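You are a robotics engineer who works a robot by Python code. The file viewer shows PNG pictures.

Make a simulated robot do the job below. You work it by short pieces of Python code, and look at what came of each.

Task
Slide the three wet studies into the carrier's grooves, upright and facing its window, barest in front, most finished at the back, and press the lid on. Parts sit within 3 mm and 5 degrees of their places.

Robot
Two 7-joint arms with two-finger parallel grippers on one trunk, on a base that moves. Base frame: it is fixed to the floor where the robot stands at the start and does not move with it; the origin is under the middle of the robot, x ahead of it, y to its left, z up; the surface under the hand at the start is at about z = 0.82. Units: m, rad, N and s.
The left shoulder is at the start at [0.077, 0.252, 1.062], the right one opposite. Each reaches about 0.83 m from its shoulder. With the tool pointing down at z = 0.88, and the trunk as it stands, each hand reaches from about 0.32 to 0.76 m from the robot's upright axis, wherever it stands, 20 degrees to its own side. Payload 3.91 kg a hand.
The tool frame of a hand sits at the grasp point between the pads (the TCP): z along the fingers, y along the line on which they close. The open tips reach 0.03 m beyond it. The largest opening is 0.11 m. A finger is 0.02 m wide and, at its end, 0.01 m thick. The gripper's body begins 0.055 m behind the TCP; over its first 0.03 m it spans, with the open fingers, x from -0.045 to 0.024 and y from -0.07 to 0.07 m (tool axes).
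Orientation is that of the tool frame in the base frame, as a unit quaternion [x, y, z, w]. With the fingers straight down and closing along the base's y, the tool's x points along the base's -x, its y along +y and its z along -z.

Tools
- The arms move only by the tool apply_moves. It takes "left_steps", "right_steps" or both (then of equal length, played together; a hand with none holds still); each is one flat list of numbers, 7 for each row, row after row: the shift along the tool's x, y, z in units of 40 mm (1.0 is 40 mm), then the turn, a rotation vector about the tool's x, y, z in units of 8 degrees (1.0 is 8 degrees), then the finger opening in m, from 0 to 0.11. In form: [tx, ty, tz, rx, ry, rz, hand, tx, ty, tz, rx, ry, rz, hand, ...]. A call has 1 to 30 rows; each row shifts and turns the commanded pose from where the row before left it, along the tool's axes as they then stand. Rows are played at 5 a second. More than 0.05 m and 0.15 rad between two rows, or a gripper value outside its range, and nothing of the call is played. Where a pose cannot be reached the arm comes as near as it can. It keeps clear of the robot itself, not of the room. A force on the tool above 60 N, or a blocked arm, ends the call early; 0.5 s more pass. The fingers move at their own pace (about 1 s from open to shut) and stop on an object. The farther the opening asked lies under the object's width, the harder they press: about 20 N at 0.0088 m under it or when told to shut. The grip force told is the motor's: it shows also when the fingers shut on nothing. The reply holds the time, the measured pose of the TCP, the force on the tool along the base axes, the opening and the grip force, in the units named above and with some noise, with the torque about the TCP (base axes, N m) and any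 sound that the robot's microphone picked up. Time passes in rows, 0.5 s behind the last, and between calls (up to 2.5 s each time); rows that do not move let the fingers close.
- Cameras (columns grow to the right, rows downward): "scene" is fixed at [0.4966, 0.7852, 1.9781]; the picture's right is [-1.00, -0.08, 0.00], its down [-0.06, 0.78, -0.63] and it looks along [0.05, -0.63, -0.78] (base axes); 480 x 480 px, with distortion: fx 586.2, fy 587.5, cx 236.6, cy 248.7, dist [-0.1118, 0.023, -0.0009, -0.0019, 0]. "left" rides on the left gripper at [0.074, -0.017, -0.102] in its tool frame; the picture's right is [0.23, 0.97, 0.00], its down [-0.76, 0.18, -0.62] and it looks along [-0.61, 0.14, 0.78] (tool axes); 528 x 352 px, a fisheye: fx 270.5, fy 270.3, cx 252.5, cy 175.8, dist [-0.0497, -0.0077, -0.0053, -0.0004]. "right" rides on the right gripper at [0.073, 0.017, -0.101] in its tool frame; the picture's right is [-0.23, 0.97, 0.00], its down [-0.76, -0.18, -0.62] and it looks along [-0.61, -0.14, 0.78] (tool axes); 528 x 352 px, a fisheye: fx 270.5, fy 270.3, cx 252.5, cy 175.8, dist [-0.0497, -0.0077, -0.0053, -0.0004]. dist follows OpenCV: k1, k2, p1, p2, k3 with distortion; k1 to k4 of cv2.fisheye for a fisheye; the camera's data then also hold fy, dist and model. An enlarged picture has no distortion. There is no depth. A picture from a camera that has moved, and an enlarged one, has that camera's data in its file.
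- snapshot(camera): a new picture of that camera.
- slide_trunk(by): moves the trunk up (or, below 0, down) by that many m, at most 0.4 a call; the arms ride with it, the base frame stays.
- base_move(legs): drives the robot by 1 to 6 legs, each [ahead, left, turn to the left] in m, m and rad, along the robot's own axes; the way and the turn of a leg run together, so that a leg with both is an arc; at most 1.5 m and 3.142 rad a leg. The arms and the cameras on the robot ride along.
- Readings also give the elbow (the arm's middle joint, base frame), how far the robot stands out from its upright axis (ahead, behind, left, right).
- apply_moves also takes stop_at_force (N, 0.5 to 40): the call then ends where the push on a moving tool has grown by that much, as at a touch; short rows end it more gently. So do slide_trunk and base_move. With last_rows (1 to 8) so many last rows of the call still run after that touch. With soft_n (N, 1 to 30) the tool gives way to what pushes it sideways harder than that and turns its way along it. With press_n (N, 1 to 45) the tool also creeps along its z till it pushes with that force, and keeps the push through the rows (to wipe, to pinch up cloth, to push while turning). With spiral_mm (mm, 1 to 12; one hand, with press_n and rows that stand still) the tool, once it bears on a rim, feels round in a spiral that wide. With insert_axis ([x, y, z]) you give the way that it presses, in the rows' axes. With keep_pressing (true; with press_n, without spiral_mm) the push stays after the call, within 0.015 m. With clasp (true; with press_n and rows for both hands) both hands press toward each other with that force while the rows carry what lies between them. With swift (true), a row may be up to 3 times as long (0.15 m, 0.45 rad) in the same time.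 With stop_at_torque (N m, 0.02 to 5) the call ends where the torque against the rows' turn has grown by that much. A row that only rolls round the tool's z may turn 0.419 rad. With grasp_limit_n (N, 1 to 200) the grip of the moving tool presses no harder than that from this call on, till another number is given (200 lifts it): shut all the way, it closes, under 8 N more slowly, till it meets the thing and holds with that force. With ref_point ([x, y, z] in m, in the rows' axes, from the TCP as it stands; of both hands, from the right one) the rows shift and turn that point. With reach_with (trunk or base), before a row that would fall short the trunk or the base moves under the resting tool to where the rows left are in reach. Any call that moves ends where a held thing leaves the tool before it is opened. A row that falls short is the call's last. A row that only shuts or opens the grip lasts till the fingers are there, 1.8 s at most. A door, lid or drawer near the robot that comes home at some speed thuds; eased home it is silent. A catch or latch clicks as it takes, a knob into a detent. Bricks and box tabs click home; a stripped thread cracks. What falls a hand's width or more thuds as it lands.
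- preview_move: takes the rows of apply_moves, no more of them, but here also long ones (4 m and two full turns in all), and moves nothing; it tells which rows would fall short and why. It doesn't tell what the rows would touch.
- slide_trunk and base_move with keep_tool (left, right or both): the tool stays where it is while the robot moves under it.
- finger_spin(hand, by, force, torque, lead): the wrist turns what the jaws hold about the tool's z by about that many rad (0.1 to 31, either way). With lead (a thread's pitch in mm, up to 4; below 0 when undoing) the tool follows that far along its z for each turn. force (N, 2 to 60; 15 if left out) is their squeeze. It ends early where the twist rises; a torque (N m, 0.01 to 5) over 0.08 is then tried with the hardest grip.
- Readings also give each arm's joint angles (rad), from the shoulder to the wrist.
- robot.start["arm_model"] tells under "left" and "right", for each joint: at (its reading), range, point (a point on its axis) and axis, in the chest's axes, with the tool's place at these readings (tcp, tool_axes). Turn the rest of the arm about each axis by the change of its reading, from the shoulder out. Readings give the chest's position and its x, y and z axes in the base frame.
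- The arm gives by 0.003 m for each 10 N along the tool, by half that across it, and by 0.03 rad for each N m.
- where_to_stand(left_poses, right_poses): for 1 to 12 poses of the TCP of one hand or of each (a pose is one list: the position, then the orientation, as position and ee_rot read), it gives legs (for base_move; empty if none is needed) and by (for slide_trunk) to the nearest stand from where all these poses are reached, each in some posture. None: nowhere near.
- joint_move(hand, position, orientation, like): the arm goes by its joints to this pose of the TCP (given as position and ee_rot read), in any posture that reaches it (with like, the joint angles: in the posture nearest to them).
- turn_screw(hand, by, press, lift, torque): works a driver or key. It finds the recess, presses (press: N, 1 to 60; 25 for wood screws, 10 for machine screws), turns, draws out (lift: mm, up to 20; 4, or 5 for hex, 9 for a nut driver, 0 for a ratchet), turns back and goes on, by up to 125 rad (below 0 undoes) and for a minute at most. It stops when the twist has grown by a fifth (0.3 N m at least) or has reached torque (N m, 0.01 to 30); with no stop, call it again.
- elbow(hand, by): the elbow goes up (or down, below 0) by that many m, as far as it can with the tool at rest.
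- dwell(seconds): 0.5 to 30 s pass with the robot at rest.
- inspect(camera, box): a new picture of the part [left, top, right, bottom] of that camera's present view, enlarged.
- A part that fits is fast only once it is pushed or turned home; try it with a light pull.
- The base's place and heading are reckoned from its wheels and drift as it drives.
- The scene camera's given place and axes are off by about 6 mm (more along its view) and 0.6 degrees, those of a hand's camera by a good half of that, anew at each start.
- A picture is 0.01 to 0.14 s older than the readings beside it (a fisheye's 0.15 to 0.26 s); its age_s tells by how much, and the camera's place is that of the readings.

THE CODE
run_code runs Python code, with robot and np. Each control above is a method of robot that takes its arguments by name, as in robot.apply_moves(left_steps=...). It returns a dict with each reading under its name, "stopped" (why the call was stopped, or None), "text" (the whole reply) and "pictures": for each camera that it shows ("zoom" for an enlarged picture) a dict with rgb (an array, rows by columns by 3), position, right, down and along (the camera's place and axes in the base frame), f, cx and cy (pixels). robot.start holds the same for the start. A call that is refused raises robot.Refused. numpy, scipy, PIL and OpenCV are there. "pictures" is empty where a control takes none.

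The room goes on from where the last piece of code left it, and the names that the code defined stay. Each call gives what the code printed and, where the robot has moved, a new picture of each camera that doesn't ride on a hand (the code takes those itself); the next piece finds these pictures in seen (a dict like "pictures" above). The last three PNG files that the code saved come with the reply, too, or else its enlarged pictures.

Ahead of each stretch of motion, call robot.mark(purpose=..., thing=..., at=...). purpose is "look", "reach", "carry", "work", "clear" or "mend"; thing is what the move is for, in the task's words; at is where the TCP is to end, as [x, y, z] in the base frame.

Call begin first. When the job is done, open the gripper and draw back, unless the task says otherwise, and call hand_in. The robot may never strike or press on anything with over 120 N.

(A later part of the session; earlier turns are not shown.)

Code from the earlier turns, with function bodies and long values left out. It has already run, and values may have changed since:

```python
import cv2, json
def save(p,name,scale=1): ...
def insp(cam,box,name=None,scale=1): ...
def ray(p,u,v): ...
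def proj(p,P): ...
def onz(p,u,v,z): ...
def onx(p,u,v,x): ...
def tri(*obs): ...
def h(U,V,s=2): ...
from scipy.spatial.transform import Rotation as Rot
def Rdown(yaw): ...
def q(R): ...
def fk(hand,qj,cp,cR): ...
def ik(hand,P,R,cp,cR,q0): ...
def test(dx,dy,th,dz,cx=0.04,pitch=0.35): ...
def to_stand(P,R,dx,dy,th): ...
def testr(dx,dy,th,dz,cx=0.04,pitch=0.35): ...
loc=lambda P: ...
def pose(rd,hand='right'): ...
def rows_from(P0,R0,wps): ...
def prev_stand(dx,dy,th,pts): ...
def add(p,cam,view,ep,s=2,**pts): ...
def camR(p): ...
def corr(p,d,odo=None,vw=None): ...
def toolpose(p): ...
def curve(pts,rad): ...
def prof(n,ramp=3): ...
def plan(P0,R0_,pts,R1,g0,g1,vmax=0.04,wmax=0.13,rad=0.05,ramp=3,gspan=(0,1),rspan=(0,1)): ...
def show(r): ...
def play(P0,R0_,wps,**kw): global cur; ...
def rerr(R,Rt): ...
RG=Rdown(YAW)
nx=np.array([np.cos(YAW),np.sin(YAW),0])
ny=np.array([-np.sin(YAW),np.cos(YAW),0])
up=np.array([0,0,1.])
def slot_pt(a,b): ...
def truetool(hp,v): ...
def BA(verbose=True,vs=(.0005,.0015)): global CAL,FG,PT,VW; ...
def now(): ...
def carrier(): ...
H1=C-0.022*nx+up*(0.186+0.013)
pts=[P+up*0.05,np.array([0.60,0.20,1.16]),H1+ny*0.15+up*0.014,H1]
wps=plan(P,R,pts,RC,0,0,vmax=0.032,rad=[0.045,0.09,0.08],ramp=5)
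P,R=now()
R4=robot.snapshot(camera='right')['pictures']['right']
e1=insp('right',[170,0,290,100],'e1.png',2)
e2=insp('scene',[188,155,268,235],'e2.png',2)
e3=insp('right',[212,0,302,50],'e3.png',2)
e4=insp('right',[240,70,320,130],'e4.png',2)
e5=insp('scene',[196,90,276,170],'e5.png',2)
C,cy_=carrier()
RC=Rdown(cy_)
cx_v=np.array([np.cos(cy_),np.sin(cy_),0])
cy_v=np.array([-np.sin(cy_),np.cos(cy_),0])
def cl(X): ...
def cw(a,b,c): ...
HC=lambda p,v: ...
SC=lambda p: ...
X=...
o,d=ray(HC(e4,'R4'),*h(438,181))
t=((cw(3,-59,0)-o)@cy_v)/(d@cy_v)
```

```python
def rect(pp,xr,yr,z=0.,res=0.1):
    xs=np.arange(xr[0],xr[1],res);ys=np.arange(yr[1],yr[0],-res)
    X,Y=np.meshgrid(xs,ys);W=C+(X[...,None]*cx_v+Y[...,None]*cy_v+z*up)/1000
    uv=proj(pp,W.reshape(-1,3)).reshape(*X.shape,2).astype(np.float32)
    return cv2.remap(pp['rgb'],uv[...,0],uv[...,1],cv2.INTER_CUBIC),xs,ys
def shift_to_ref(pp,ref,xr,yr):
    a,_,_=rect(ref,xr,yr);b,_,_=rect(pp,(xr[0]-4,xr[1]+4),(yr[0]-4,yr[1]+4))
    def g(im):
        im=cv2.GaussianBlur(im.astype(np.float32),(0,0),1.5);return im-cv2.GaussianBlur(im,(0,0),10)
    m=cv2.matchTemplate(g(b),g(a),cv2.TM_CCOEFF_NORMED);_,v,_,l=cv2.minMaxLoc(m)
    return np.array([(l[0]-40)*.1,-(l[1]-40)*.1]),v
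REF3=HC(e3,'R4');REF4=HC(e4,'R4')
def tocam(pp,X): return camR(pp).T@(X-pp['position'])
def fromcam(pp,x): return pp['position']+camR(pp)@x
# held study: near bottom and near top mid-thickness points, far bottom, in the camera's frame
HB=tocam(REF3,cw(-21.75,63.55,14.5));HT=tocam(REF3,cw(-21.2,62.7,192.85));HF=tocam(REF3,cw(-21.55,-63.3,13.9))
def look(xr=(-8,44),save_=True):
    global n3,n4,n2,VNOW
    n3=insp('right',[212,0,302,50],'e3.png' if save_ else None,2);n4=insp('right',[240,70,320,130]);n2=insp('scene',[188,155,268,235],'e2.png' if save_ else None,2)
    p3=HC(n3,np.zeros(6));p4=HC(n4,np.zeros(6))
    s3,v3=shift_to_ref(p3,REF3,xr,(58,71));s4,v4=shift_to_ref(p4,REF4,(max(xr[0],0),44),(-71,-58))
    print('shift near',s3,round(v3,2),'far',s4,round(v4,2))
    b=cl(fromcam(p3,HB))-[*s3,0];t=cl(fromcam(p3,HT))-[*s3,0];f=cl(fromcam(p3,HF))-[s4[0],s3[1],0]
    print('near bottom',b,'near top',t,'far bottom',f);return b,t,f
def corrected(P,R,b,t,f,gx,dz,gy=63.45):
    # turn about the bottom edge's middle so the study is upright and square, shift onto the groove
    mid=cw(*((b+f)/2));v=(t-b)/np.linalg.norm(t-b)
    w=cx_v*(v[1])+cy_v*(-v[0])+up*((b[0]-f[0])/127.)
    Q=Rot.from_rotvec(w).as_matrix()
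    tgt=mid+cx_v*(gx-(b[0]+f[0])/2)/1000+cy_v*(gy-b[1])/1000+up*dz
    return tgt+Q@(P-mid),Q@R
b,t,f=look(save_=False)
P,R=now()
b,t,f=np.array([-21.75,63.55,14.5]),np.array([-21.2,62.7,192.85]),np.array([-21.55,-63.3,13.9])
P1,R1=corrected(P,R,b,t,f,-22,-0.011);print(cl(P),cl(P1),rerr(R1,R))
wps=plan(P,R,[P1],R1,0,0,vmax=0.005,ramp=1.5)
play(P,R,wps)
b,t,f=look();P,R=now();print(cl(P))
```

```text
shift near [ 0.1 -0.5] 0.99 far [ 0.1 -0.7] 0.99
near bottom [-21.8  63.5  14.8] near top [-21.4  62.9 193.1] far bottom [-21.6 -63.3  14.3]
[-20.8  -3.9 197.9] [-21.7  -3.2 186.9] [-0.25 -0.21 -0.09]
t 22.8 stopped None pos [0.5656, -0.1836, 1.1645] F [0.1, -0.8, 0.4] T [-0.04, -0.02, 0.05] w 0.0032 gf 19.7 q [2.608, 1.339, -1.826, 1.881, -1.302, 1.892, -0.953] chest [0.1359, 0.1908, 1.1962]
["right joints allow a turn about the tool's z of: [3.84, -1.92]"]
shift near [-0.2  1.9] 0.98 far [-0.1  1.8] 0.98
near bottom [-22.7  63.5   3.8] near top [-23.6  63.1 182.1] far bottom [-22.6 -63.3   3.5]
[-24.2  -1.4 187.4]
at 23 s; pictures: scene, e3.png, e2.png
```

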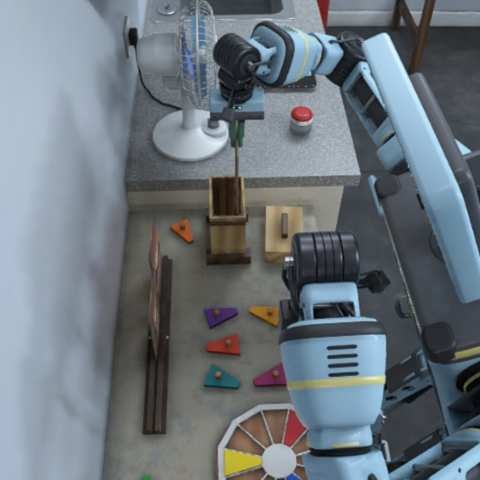

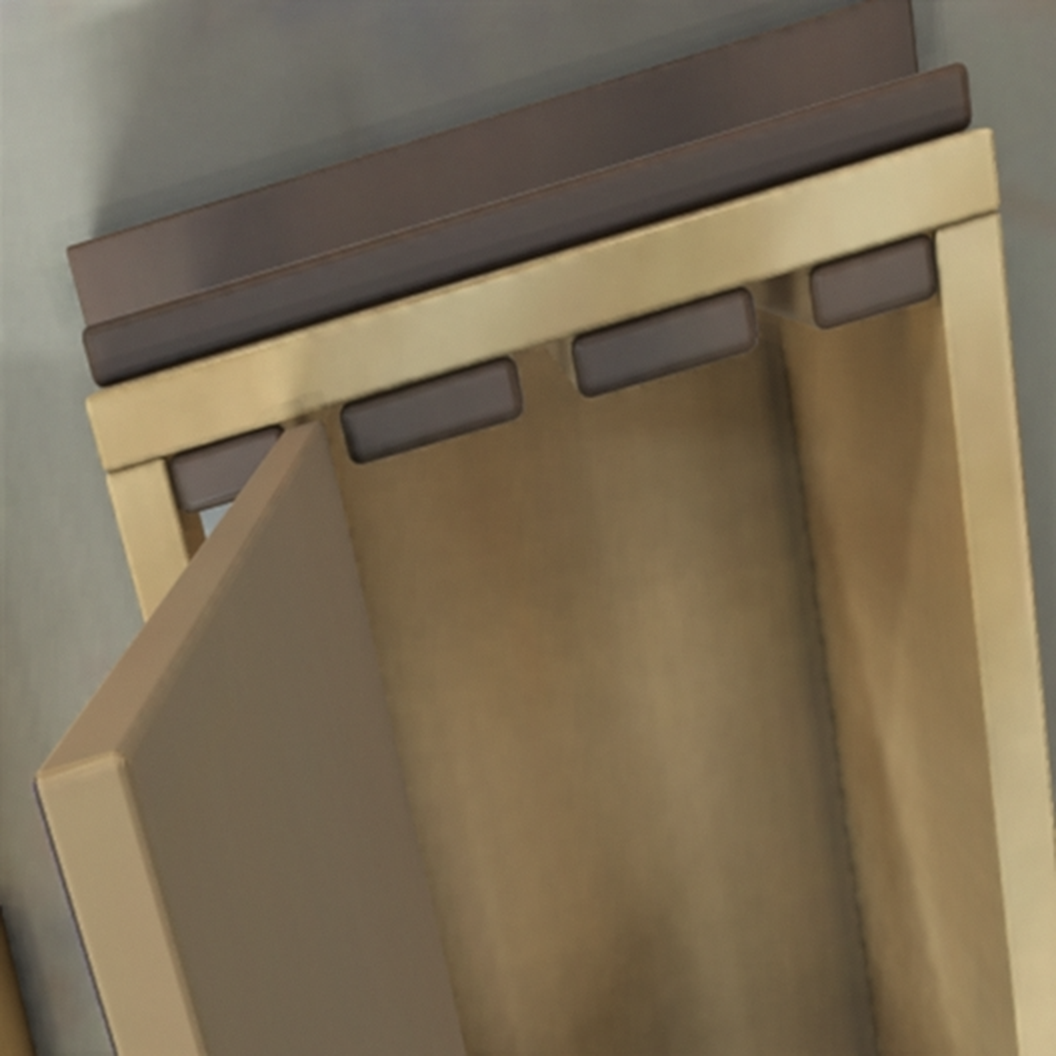

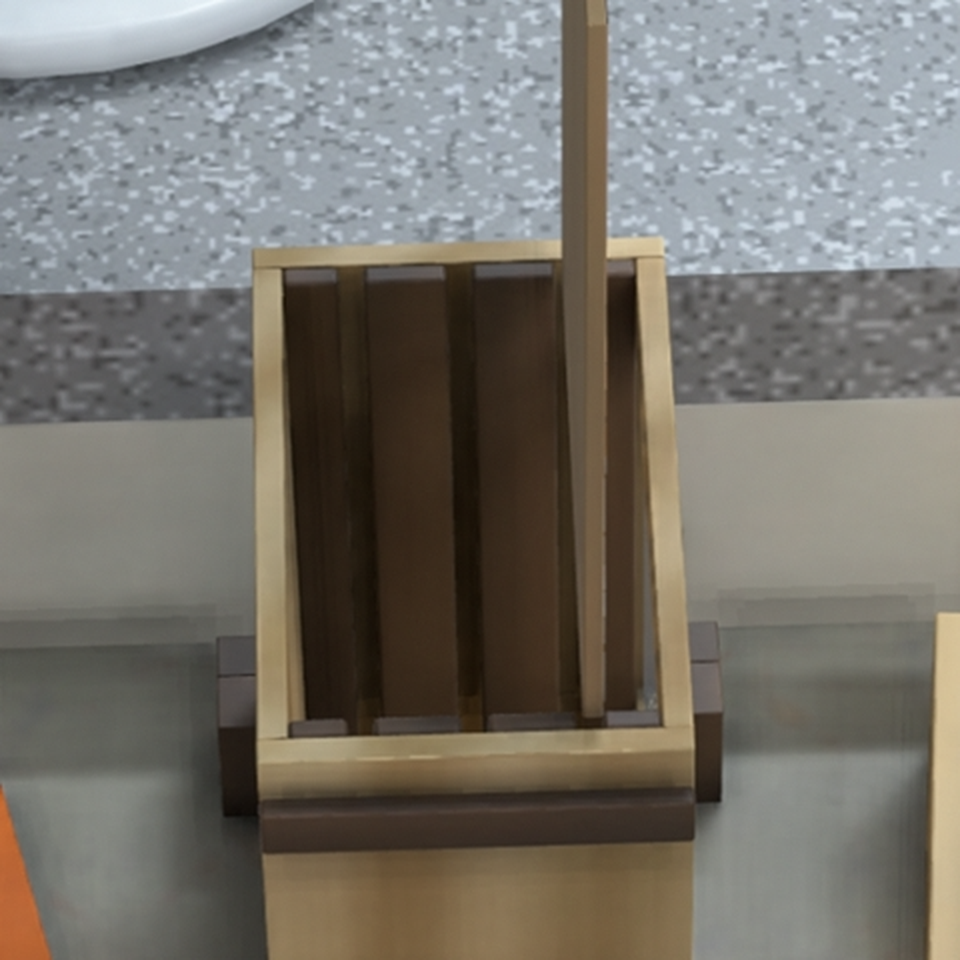

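```python
print(cl(tri((HC(n3,np.zeros(6)),*h(35,780)),(SC(n2),*h(607,24)))[0]), cl(onz(SC(n2),*h(597,24),C[2]+0.1821)),cl(onz(SC(n2),*h(593,717),C[2]+0.0038)))
t2=np.array([-23.3,63.3,182.1])
P1,R1=corrected(P,R,b,t2,f,-22.1,-0.001)
print(cl(P1),rerr(R1,R))
wps=[(P1,R1,0.)]+[(P1-up*z,R1,0.) for z in (0.002,0.0035,0.005,0.007,0.010,0.015,0.020,0.025,0.030,0.035,0.04)]
robot.mark(purpose='carry',thing='barest study',at=cw(-22,-3,33).tolist())
play(P,R,wps,stop_at_force=3)
b,t,f=look();P,R=now();print(cl(P))
```

```text
[-25.4  65.2 183.9] [-23.8  63.2 182.1] [-22.7  64.4   3.8]
[-23.1  -1.3 186.4] [-0.09  0.18 -0.05]
t 25.7 stopped None pos [0.5688, -0.1835, 1.1226] F [0.2, -0.3, -1.0] T [0.0, 0.07, 0.06] w 0.0032 gf 20.1 q [2.529, 1.372, -1.848, 1.932, -1.358, 1.808, -0.951] chest [0.136, 0.1909, 1.1962]
["right joints allow a turn about the tool's z of: [3.84, -1.92]"]
shift near [-0.3  1.4] 0.87 far [-0.1  1.5] 0.84
near bottom [-20.7  64.  -37.8] near top [-21.2  64.1 140.6] far bottom [-20.6 -62.8 -37.7]
[-21.5  -1.3 145.8]
at 26 s; pictures: scene, e3.png, e2.png
```

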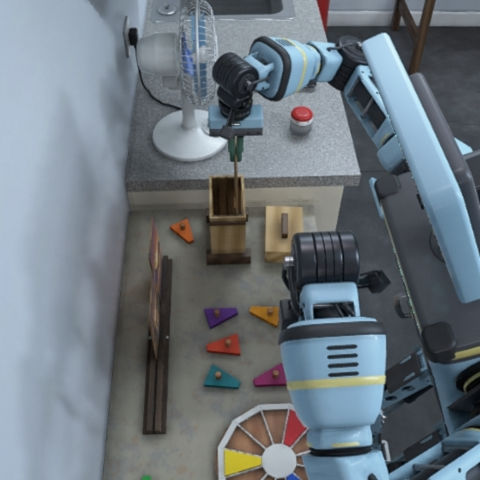

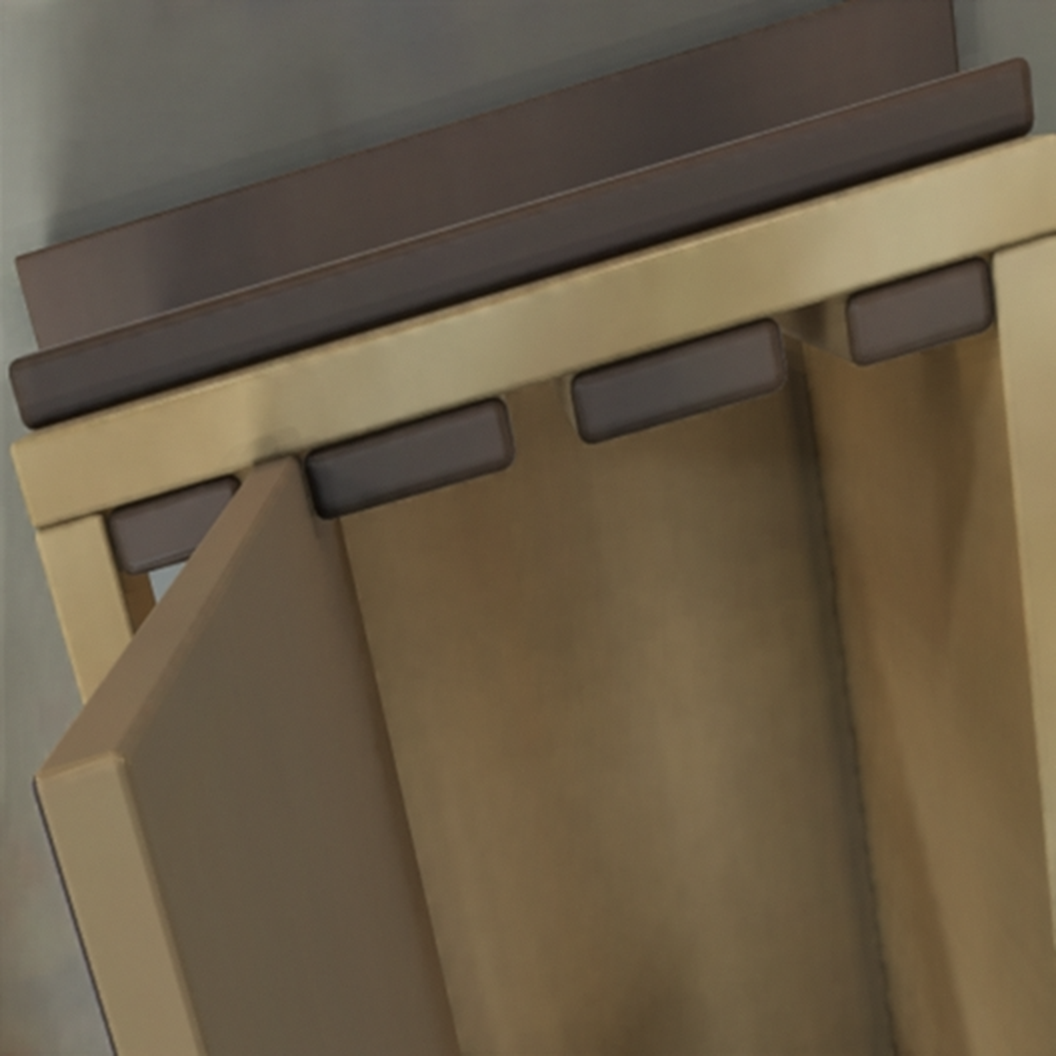

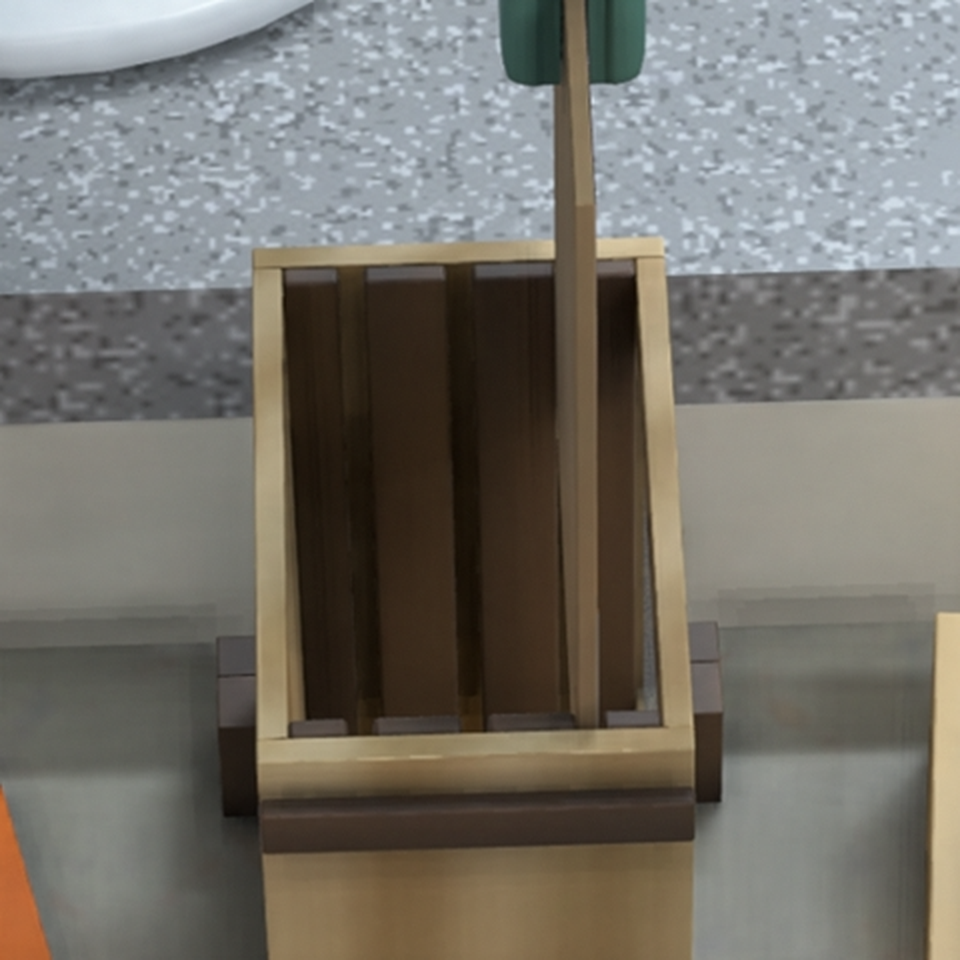

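```python
P1=P+cx_v*(-0.0009)+cy_v*(-0.0005)
zs_=[0.006,0.02,0.04,0.06,0.08,0.10,0.105,0.108,0.110,0.1115,0.113,0.1145]
wps=[(P1-up*z,R,0.) for z in zs_]
play(P,R,wps,stop_at_force=3.5)
P,R=now();print(cl(P))
g1=insp('right',[170,0,310,140],'e3.png',2)
g2=insp('scene',[188,155,268,235],'e2.png',2)
g3=insp('left',[0,10,70,110],'g3.png',2)
```

```text
t 29.9 stopped stopped in row 6 (right hand): the force on the tool changed by as much as was asked; the commanded pose now lies on the row's line, as far along as the tool got pos [0.5658, -0.182, 1.0419] F [2.5, -1.3, 0.6] T [-0.04, -0.09, -0.09] w 0.0032 gf 20.0 q [2.361, 1.429, -1.895, 2.016, -1.485, 1.623, -0.942] chest [0.136, 0.1906, 1.1963]
["right joints allow a turn about the tool's z of: [3.84, -1.92]", "stopped in row 6 (right hand): the force on the tool changed by as much as was asked; the commanded pose now lies on the row's line, as far along as the tool got"]
[-24.    0.3  64.1]
at 30 s; pictures: scene, e3.png, e2.png, g3.png
```

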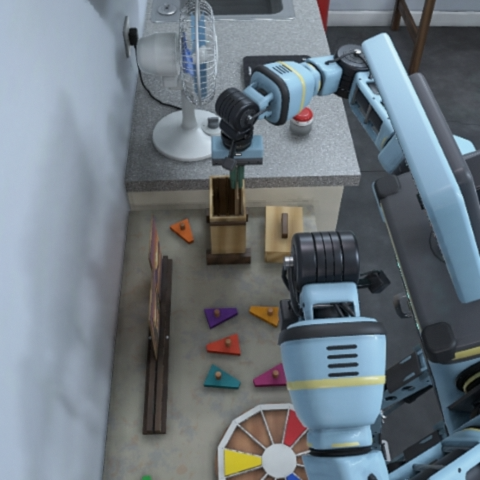

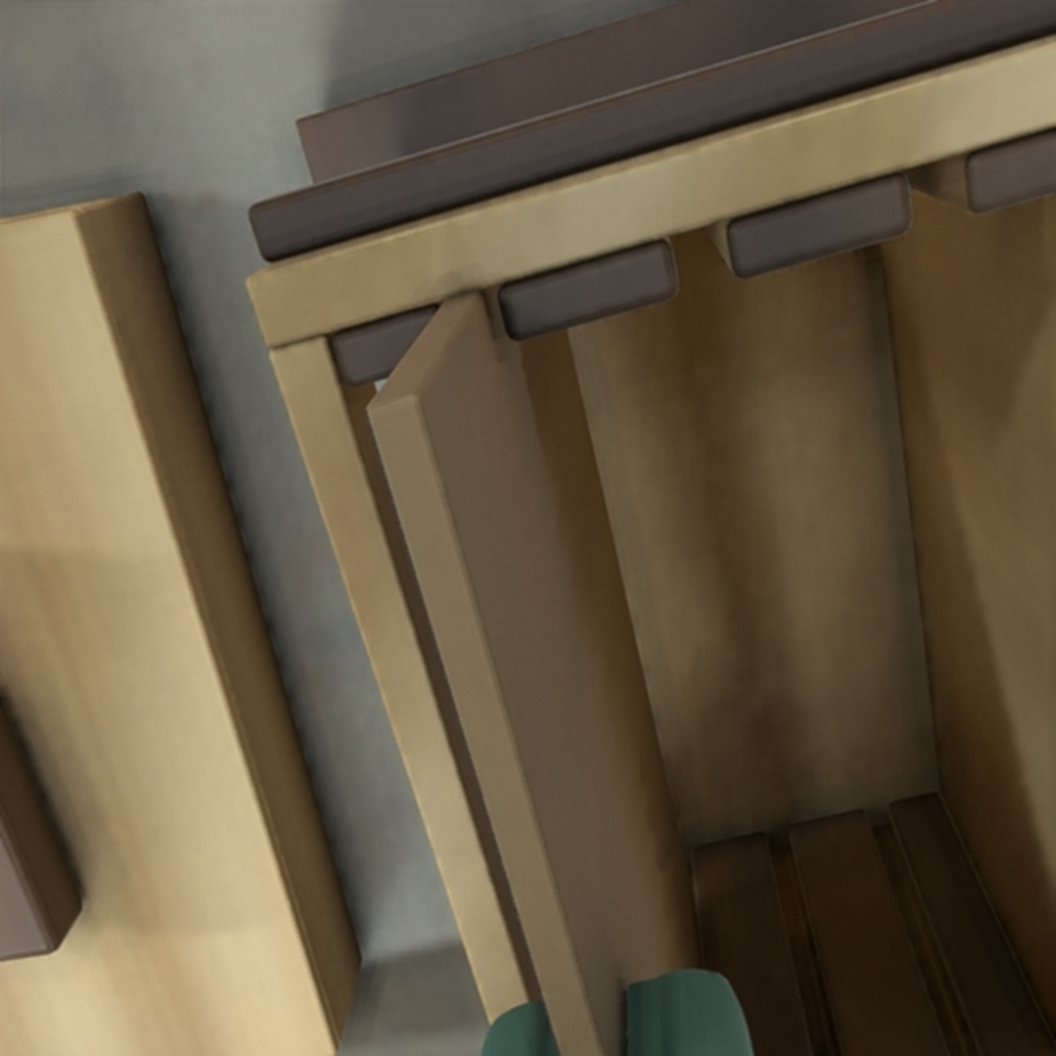

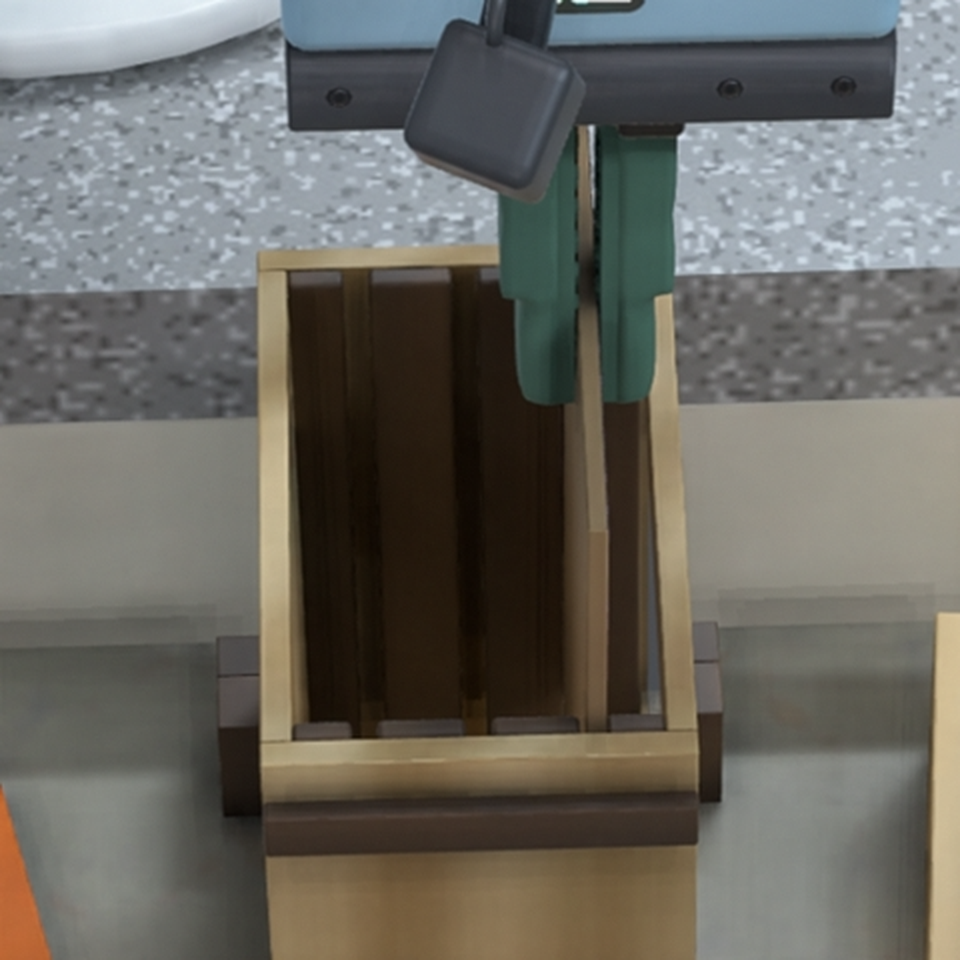

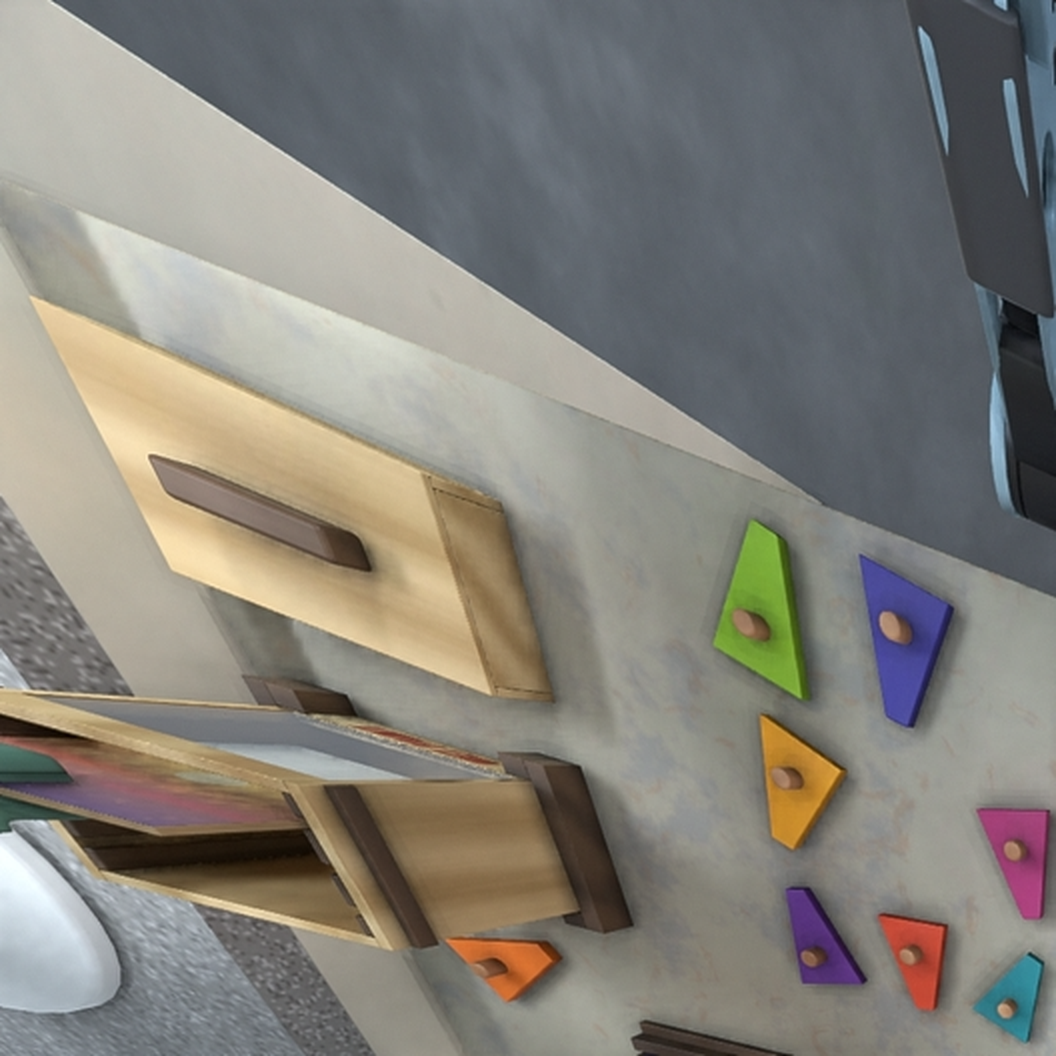

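```python
P1=P+cx_v*(0.0014)+cy_v*(-0.0009)
zs_=[0.002,0.008,0.016,0.024,0.028,0.030,0.0315,0.033,0.0345]
wps=[(P1-up*z,R,0.) for z in zs_]
play(P,R,wps,stop_at_force=4.5)
P,R=now();print(cl(P))
g1=insp('right',[170,0,310,140],'e3.png',2)
g2=insp('scene',[188,155,268,235],'e2.png',2)
```

```text
t 32.6 stopped stopped in row 9 (right hand): the force on the tool changed by as much as was asked; the commanded pose now lies on the row's line, as far along as the tool got pos [0.5675, -0.1846, 1.0082] F [0.1, 1.1, 0.2] T [0.01, 0.01, 0.01] w 0.0032 gf 19.9 q [2.29, 1.436, -1.92, 2.011, -1.531, 1.546, -0.956] chest [0.1358, 0.1909, 1.1962]
["right joints allow a turn about the tool's z of: [3.84, -1.92]", "stopped in row 9 (right hand): the force on the tool changed by as much as was asked; the commanded pose now lies on the row's line, as far along as the tool got"]
[-22.9  -2.5  31.5]
at 33 s; pictures: scene, e3.png, e2.png
```

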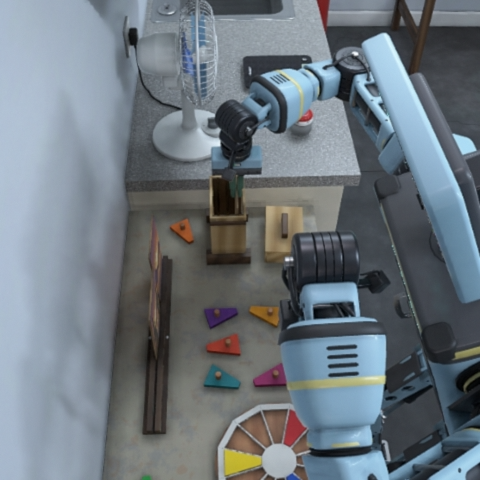

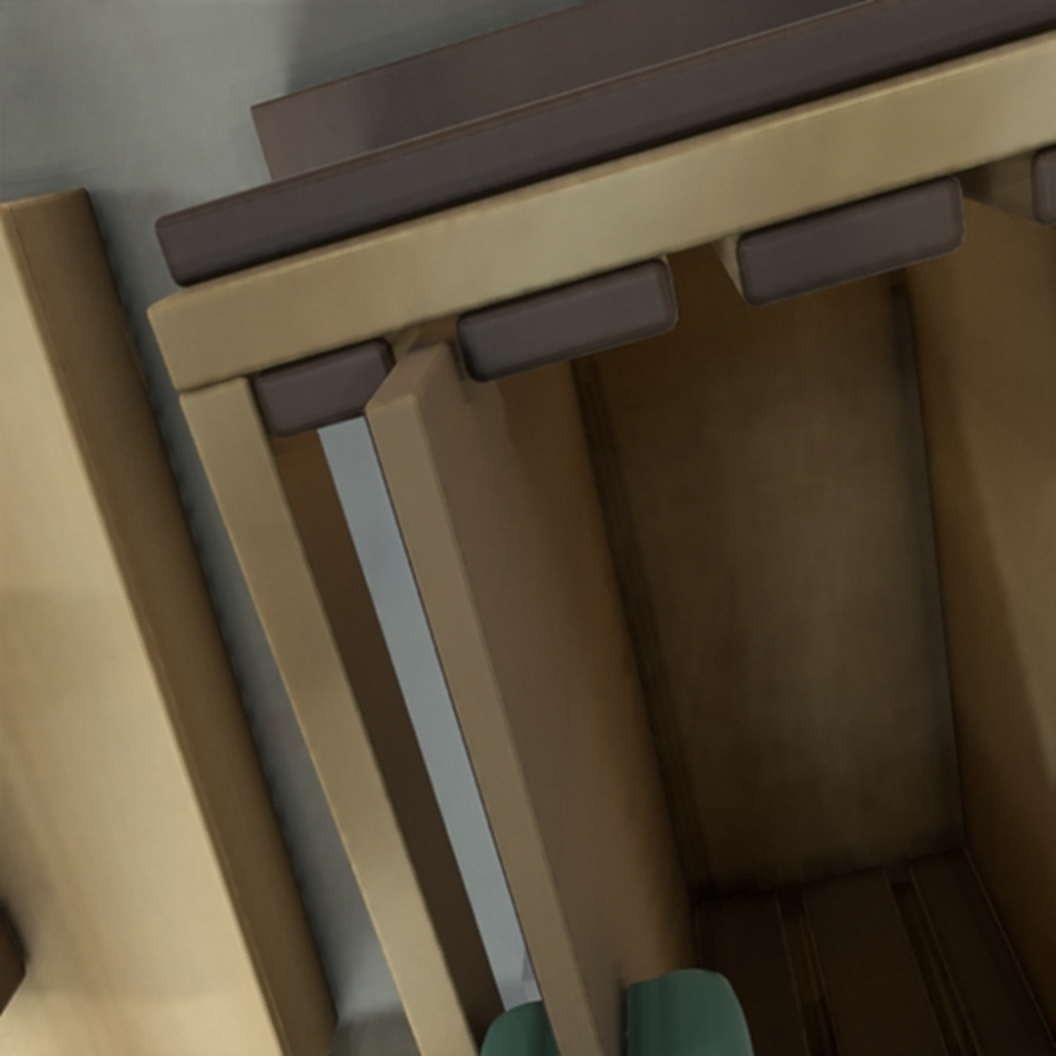

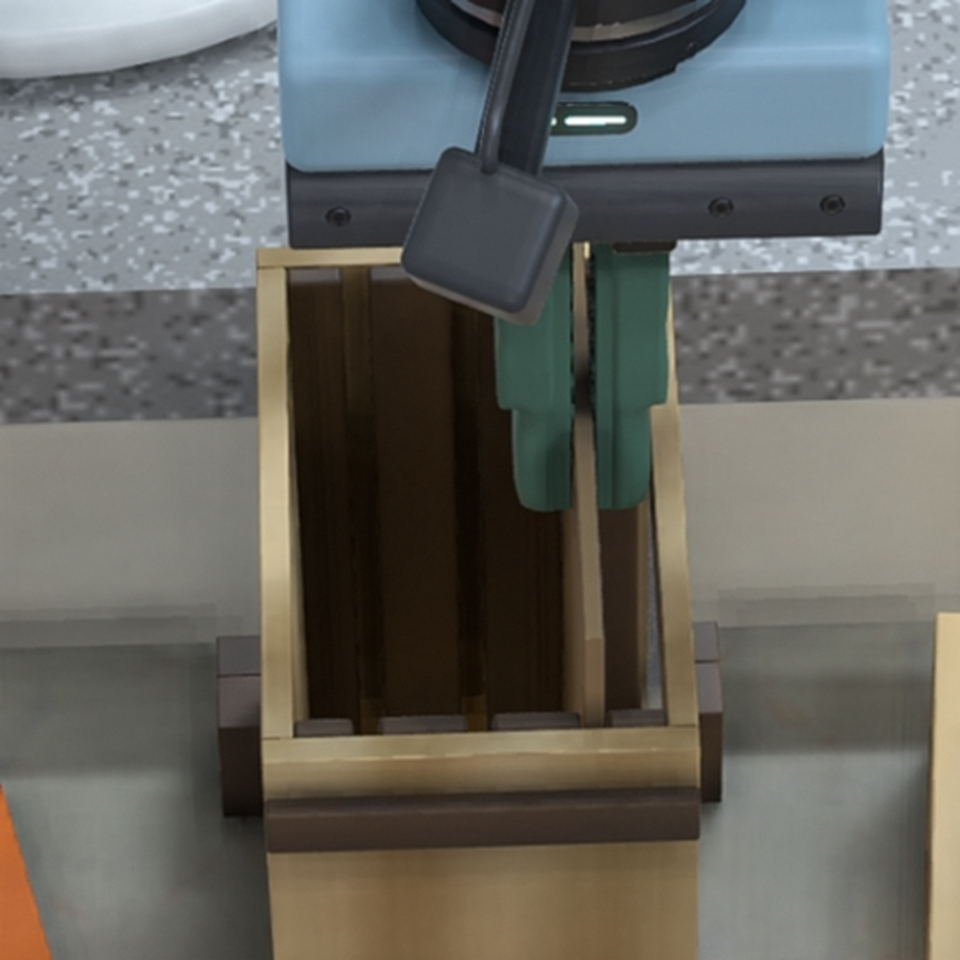

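```python
robot.mark(purpose='clear',thing='barest study',at=(P+up*0.05).tolist())
cur=robot.apply_moves(right_steps=[0,0,0,0,0,0,0.008]);show(cur)
P,R=now()
GR=slot_pt('Rf','Rn');T=GR+up*0.0085;print(T)
pts=[P+up*0.065,T+up*0.068,T]
wps=plan(P,R,pts,RG,0.008,0.028,vmax=0.035,rad=0.032,ramp=4,gspan=(0.17,0.5))
for w in wps: print(w[0],round(w[2],3))
robot.mark(purpose='reach',thing='half-finished study',at=T.tolist())
play(P,R,wps)
P,R=now();print(len(wps),P-T,rerr(R,RG))
c1=insp('right',[190,110,320,225],'c1.png',1)
c2=insp('scene',[115,205,195,285],'c2.png',2)
c3=insp('right',[170,0,290,100],'c3.png',2)
```

```text
t 33.5 stopped None pos [0.5688, -0.1841, 1.0089] F [1.7, 0.9, 0.0] T [0.0, -0.02, 0.01] w 0.0083 gf 0.1 q [2.29, 1.436, -1.92, 2.009, -1.531, 1.545, -0.958] chest [0.136, 0.1909, 1.1962]
["right joints allow a turn about the tool's z of: [3.84, -1.92]"]
[ 0.7391 -0.0243  1.0112]
[ 0.5682 -0.1848  1.0148] 0.008
[ 0.5682 -0.1848  1.0288] 0.008
[ 0.5688 -0.1843  1.051 ] 0.008
[ 0.5825 -0.1714  1.0729] 0.011
[ 0.6064 -0.1489  1.0751] 0.016
[ 0.6305 -0.1263  1.0759] 0.022
[ 0.6545 -0.1037  1.0766] 0.028
[ 0.6786 -0.0811  1.0773] 0.028
[ 0.7026 -0.0585  1.0781] 0.028
[ 0.7266 -0.036   1.0765] 0.028
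[ 0.7388 -0.0245  1.0532] 0.028
[ 0.7391 -0.0243  1.031 ] 0.028
[ 0.7391 -0.0243  1.0169] 0.028
[ 0.7391 -0.0243  1.0112] 0.028
t 36.6 stopped None pos [0.7391, -0.0254, 1.0094] F [0.8, -0.3, -0.4] T [0.01, -0.02, -0.02] w 0.0276 gf 0.1 q [2.11, 0.712, -1.829, 1.304, -1.408, 1.468, -0.955] chest [0.1358, 0.1908, 1.1965]
["right joints allow a turn about the tool's z of: [4.014, -1.92]"]
14 [ 0.0003 -0.0014 -0.0013] [-0.21  0.05 -0.1 ]
at 37 s; pictures: scene, c1.png, c2.png, c3.png
```

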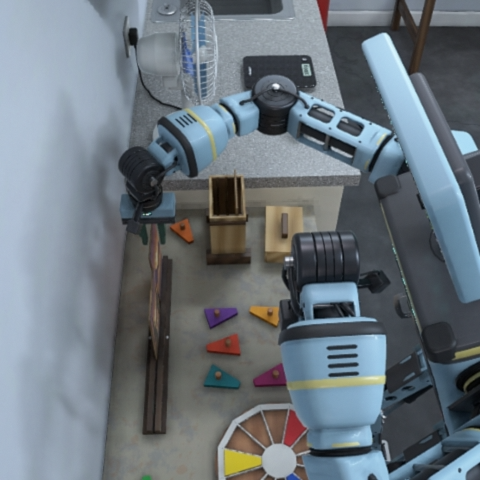

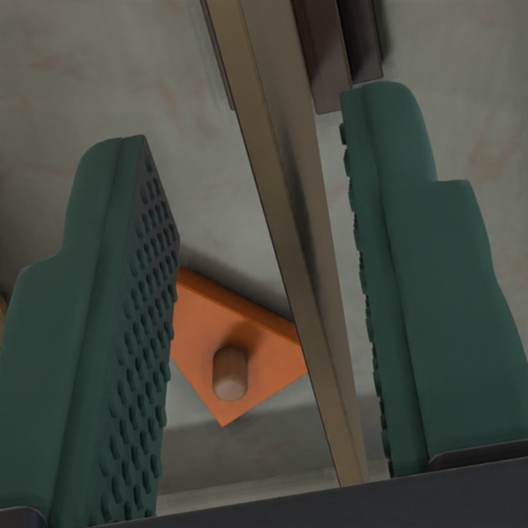

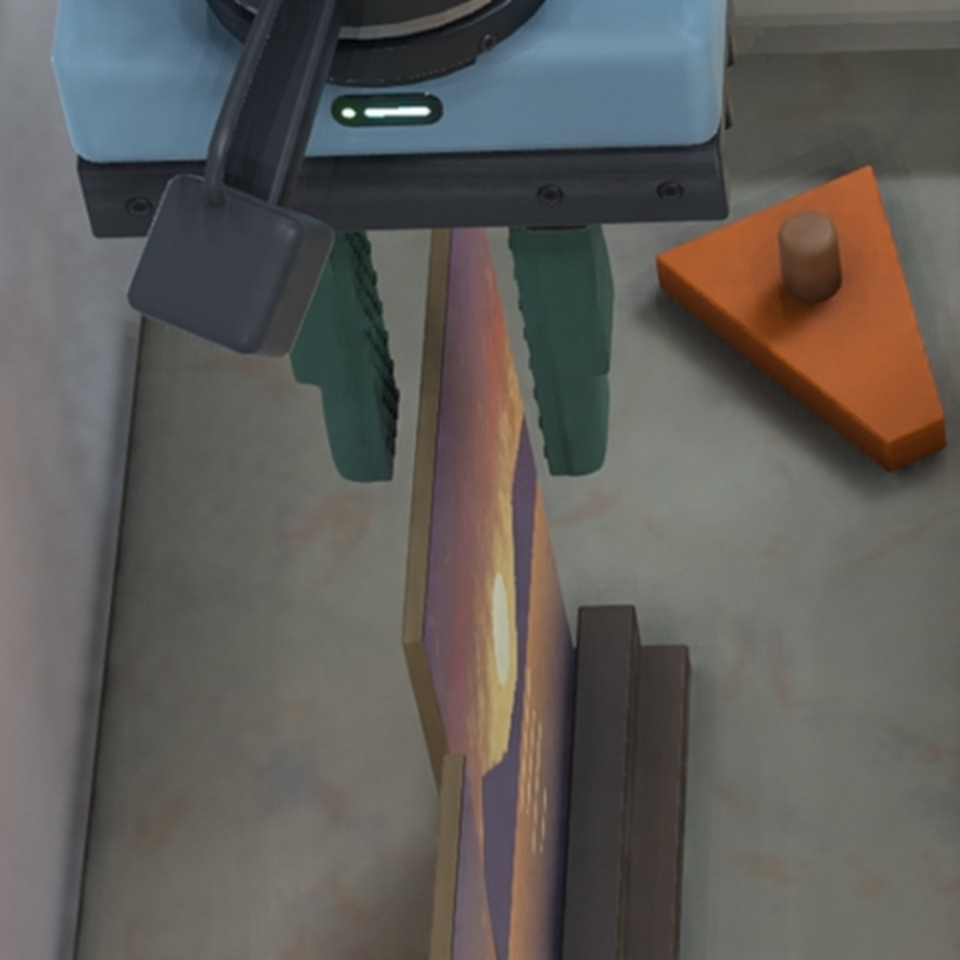

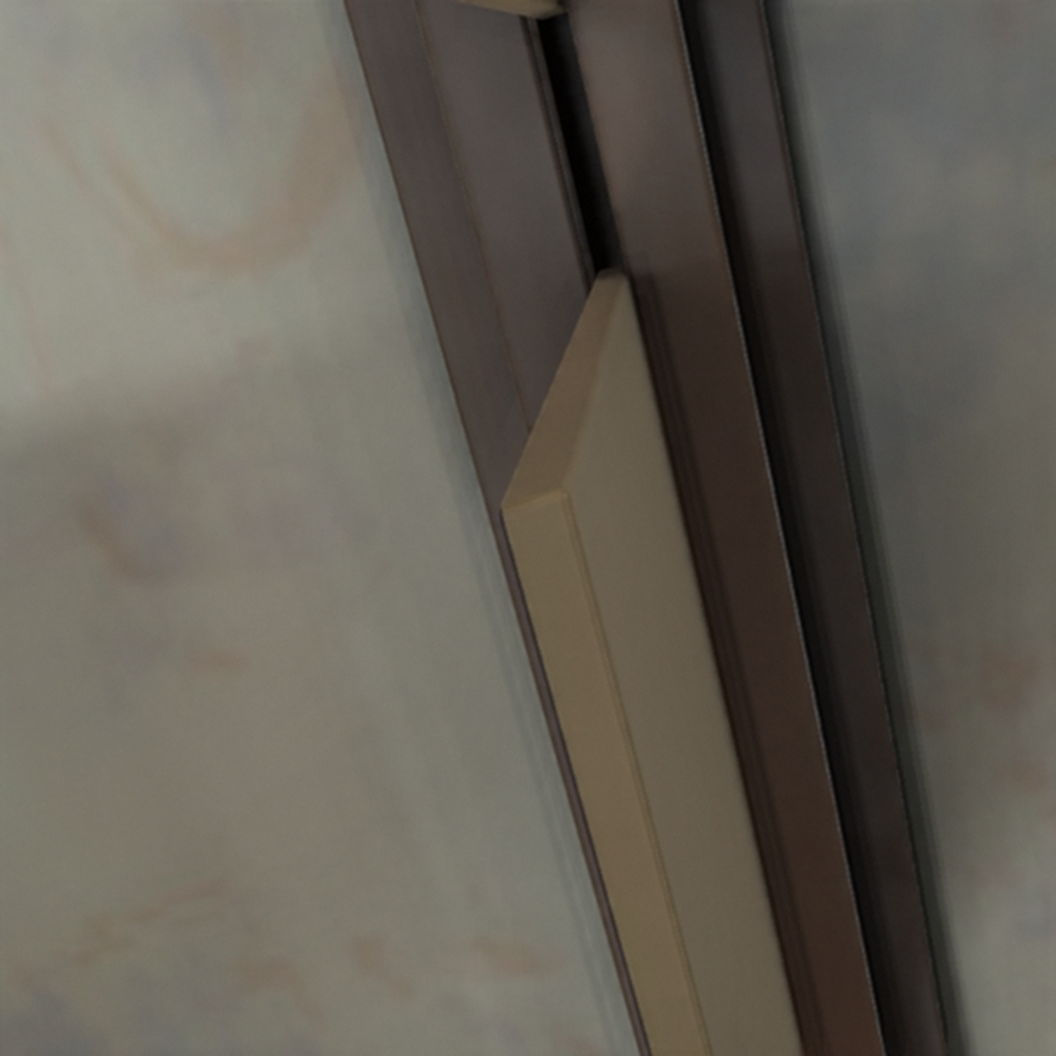

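```python
cur=robot.apply_moves(right_steps=[0,0,0,0,0,0,0.0]);show(cur)
P,R=now();Pg=P.copy()
H2=cw(-0.8,-2,183.5+10)
robot.mark(purpose='carry',thing='half-finished study',at=cw(-0.8,-2,31).tolist())
r=play(P,R,[(P+up*z,R,0.0) for z in (0.003,0.008,0.013,0.018,0.023,0.028)],stop_at_force=6)
if r['stopped'] is None and r['right_gripper_width']>0.002:
    P,R=now()
    d3=insp('right',[170,0,290,100],'c3.png',1)
    pts=[P+up*0.11,np.array([0.69,-0.075,1.19]),H2+cx_v*0.035+cy_v*0.03+up*0.012,H2]
    wps=plan(P,R,pts,RC,0,0,vmax=0.03,rad=[0.05,0.04,0.04],ramp=5)
    for w in wps: print(cl(w[0]))
    pv=robot.preview_move(right_steps=rows_from(P,R,wps))['text'];print(pv)
    if pv.startswith('every row'):
        play(P,R,wps)
        P,R=now();print(cl(P),rerr(R,RC))
        b,t,f=look(xr=(6,44))
```

```text
t 37.2 stopped None pos [0.7391, -0.0253, 1.0094] F [0.7, 0.2, -0.4] T [-0.01, -0.02, 0.02] w 0.0037 gf 20.0 q [2.11, 0.712, -1.829, 1.304, -1.408, 1.468, -0.955] chest [0.1358, 0.1908, 1.1964]
["right joints allow a turn about the tool's z of: [4.014, -1.92]"]
t 38.8 stopped None pos [0.7384, -0.0248, 1.0382] F [-0.1, 0.1, -0.1] T [0.0, 0.0, 0.01] w 0.0037 gf 19.9 q [2.157, 0.703, -1.833, 1.293, -1.379, 1.508, -0.96] chest [0.136, 0.19, 1.1974]
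["right joints allow a turn about the tool's z of: [4.014, -1.92]"]
[164.9 137.1  65.6]
[164.9 137.1  75.4]
[164.9 137.1  91. ]
[164.9 137.1 112.4]
[163.9 136.3 139.4]
[157.1 130.7 166.8]
[142.6 118.7 188.4]
[123.  102.5 201.9]
[101.6  84.7 209.3]
[ 79.5  66.2 209.9]
[ 57.5  47.6 207.7]
[ 37.   30.2 204.3]
[ 21.   16.6 200.4]
[  9.4   6.7 196.9]
[  2.2   0.5 194.5]
[ -0.8  -2.  193.5]
every row is in reach
t 42.5 stopped None pos [0.5908, -0.1803, 1.1701] F [-0.6, 1.4, -1.0] T [-0.01, -0.02, 0.0] w 0.0037 gf 19.6 q [2.456, 1.272, -1.703, 1.785, -1.335, 1.901, -0.981] chest [0.1342, 0.1913, 1.1998]
["right joints allow a turn about the tool's z of: [4.014, -1.92]"]
[  1.   -0.9 193. ] [-0.14 -0.01 -0.12]
shift near [0.6 1.3] 0.96 far [0.6 1. ] 0.97
near bottom [ 0.4 63.9  9. ] near top [  0.6  64.1 187.3] far bottom [  0.6 -63.    9.2]
at 42 s; pictures: scene, c3.png, e3.png, e2.png
```

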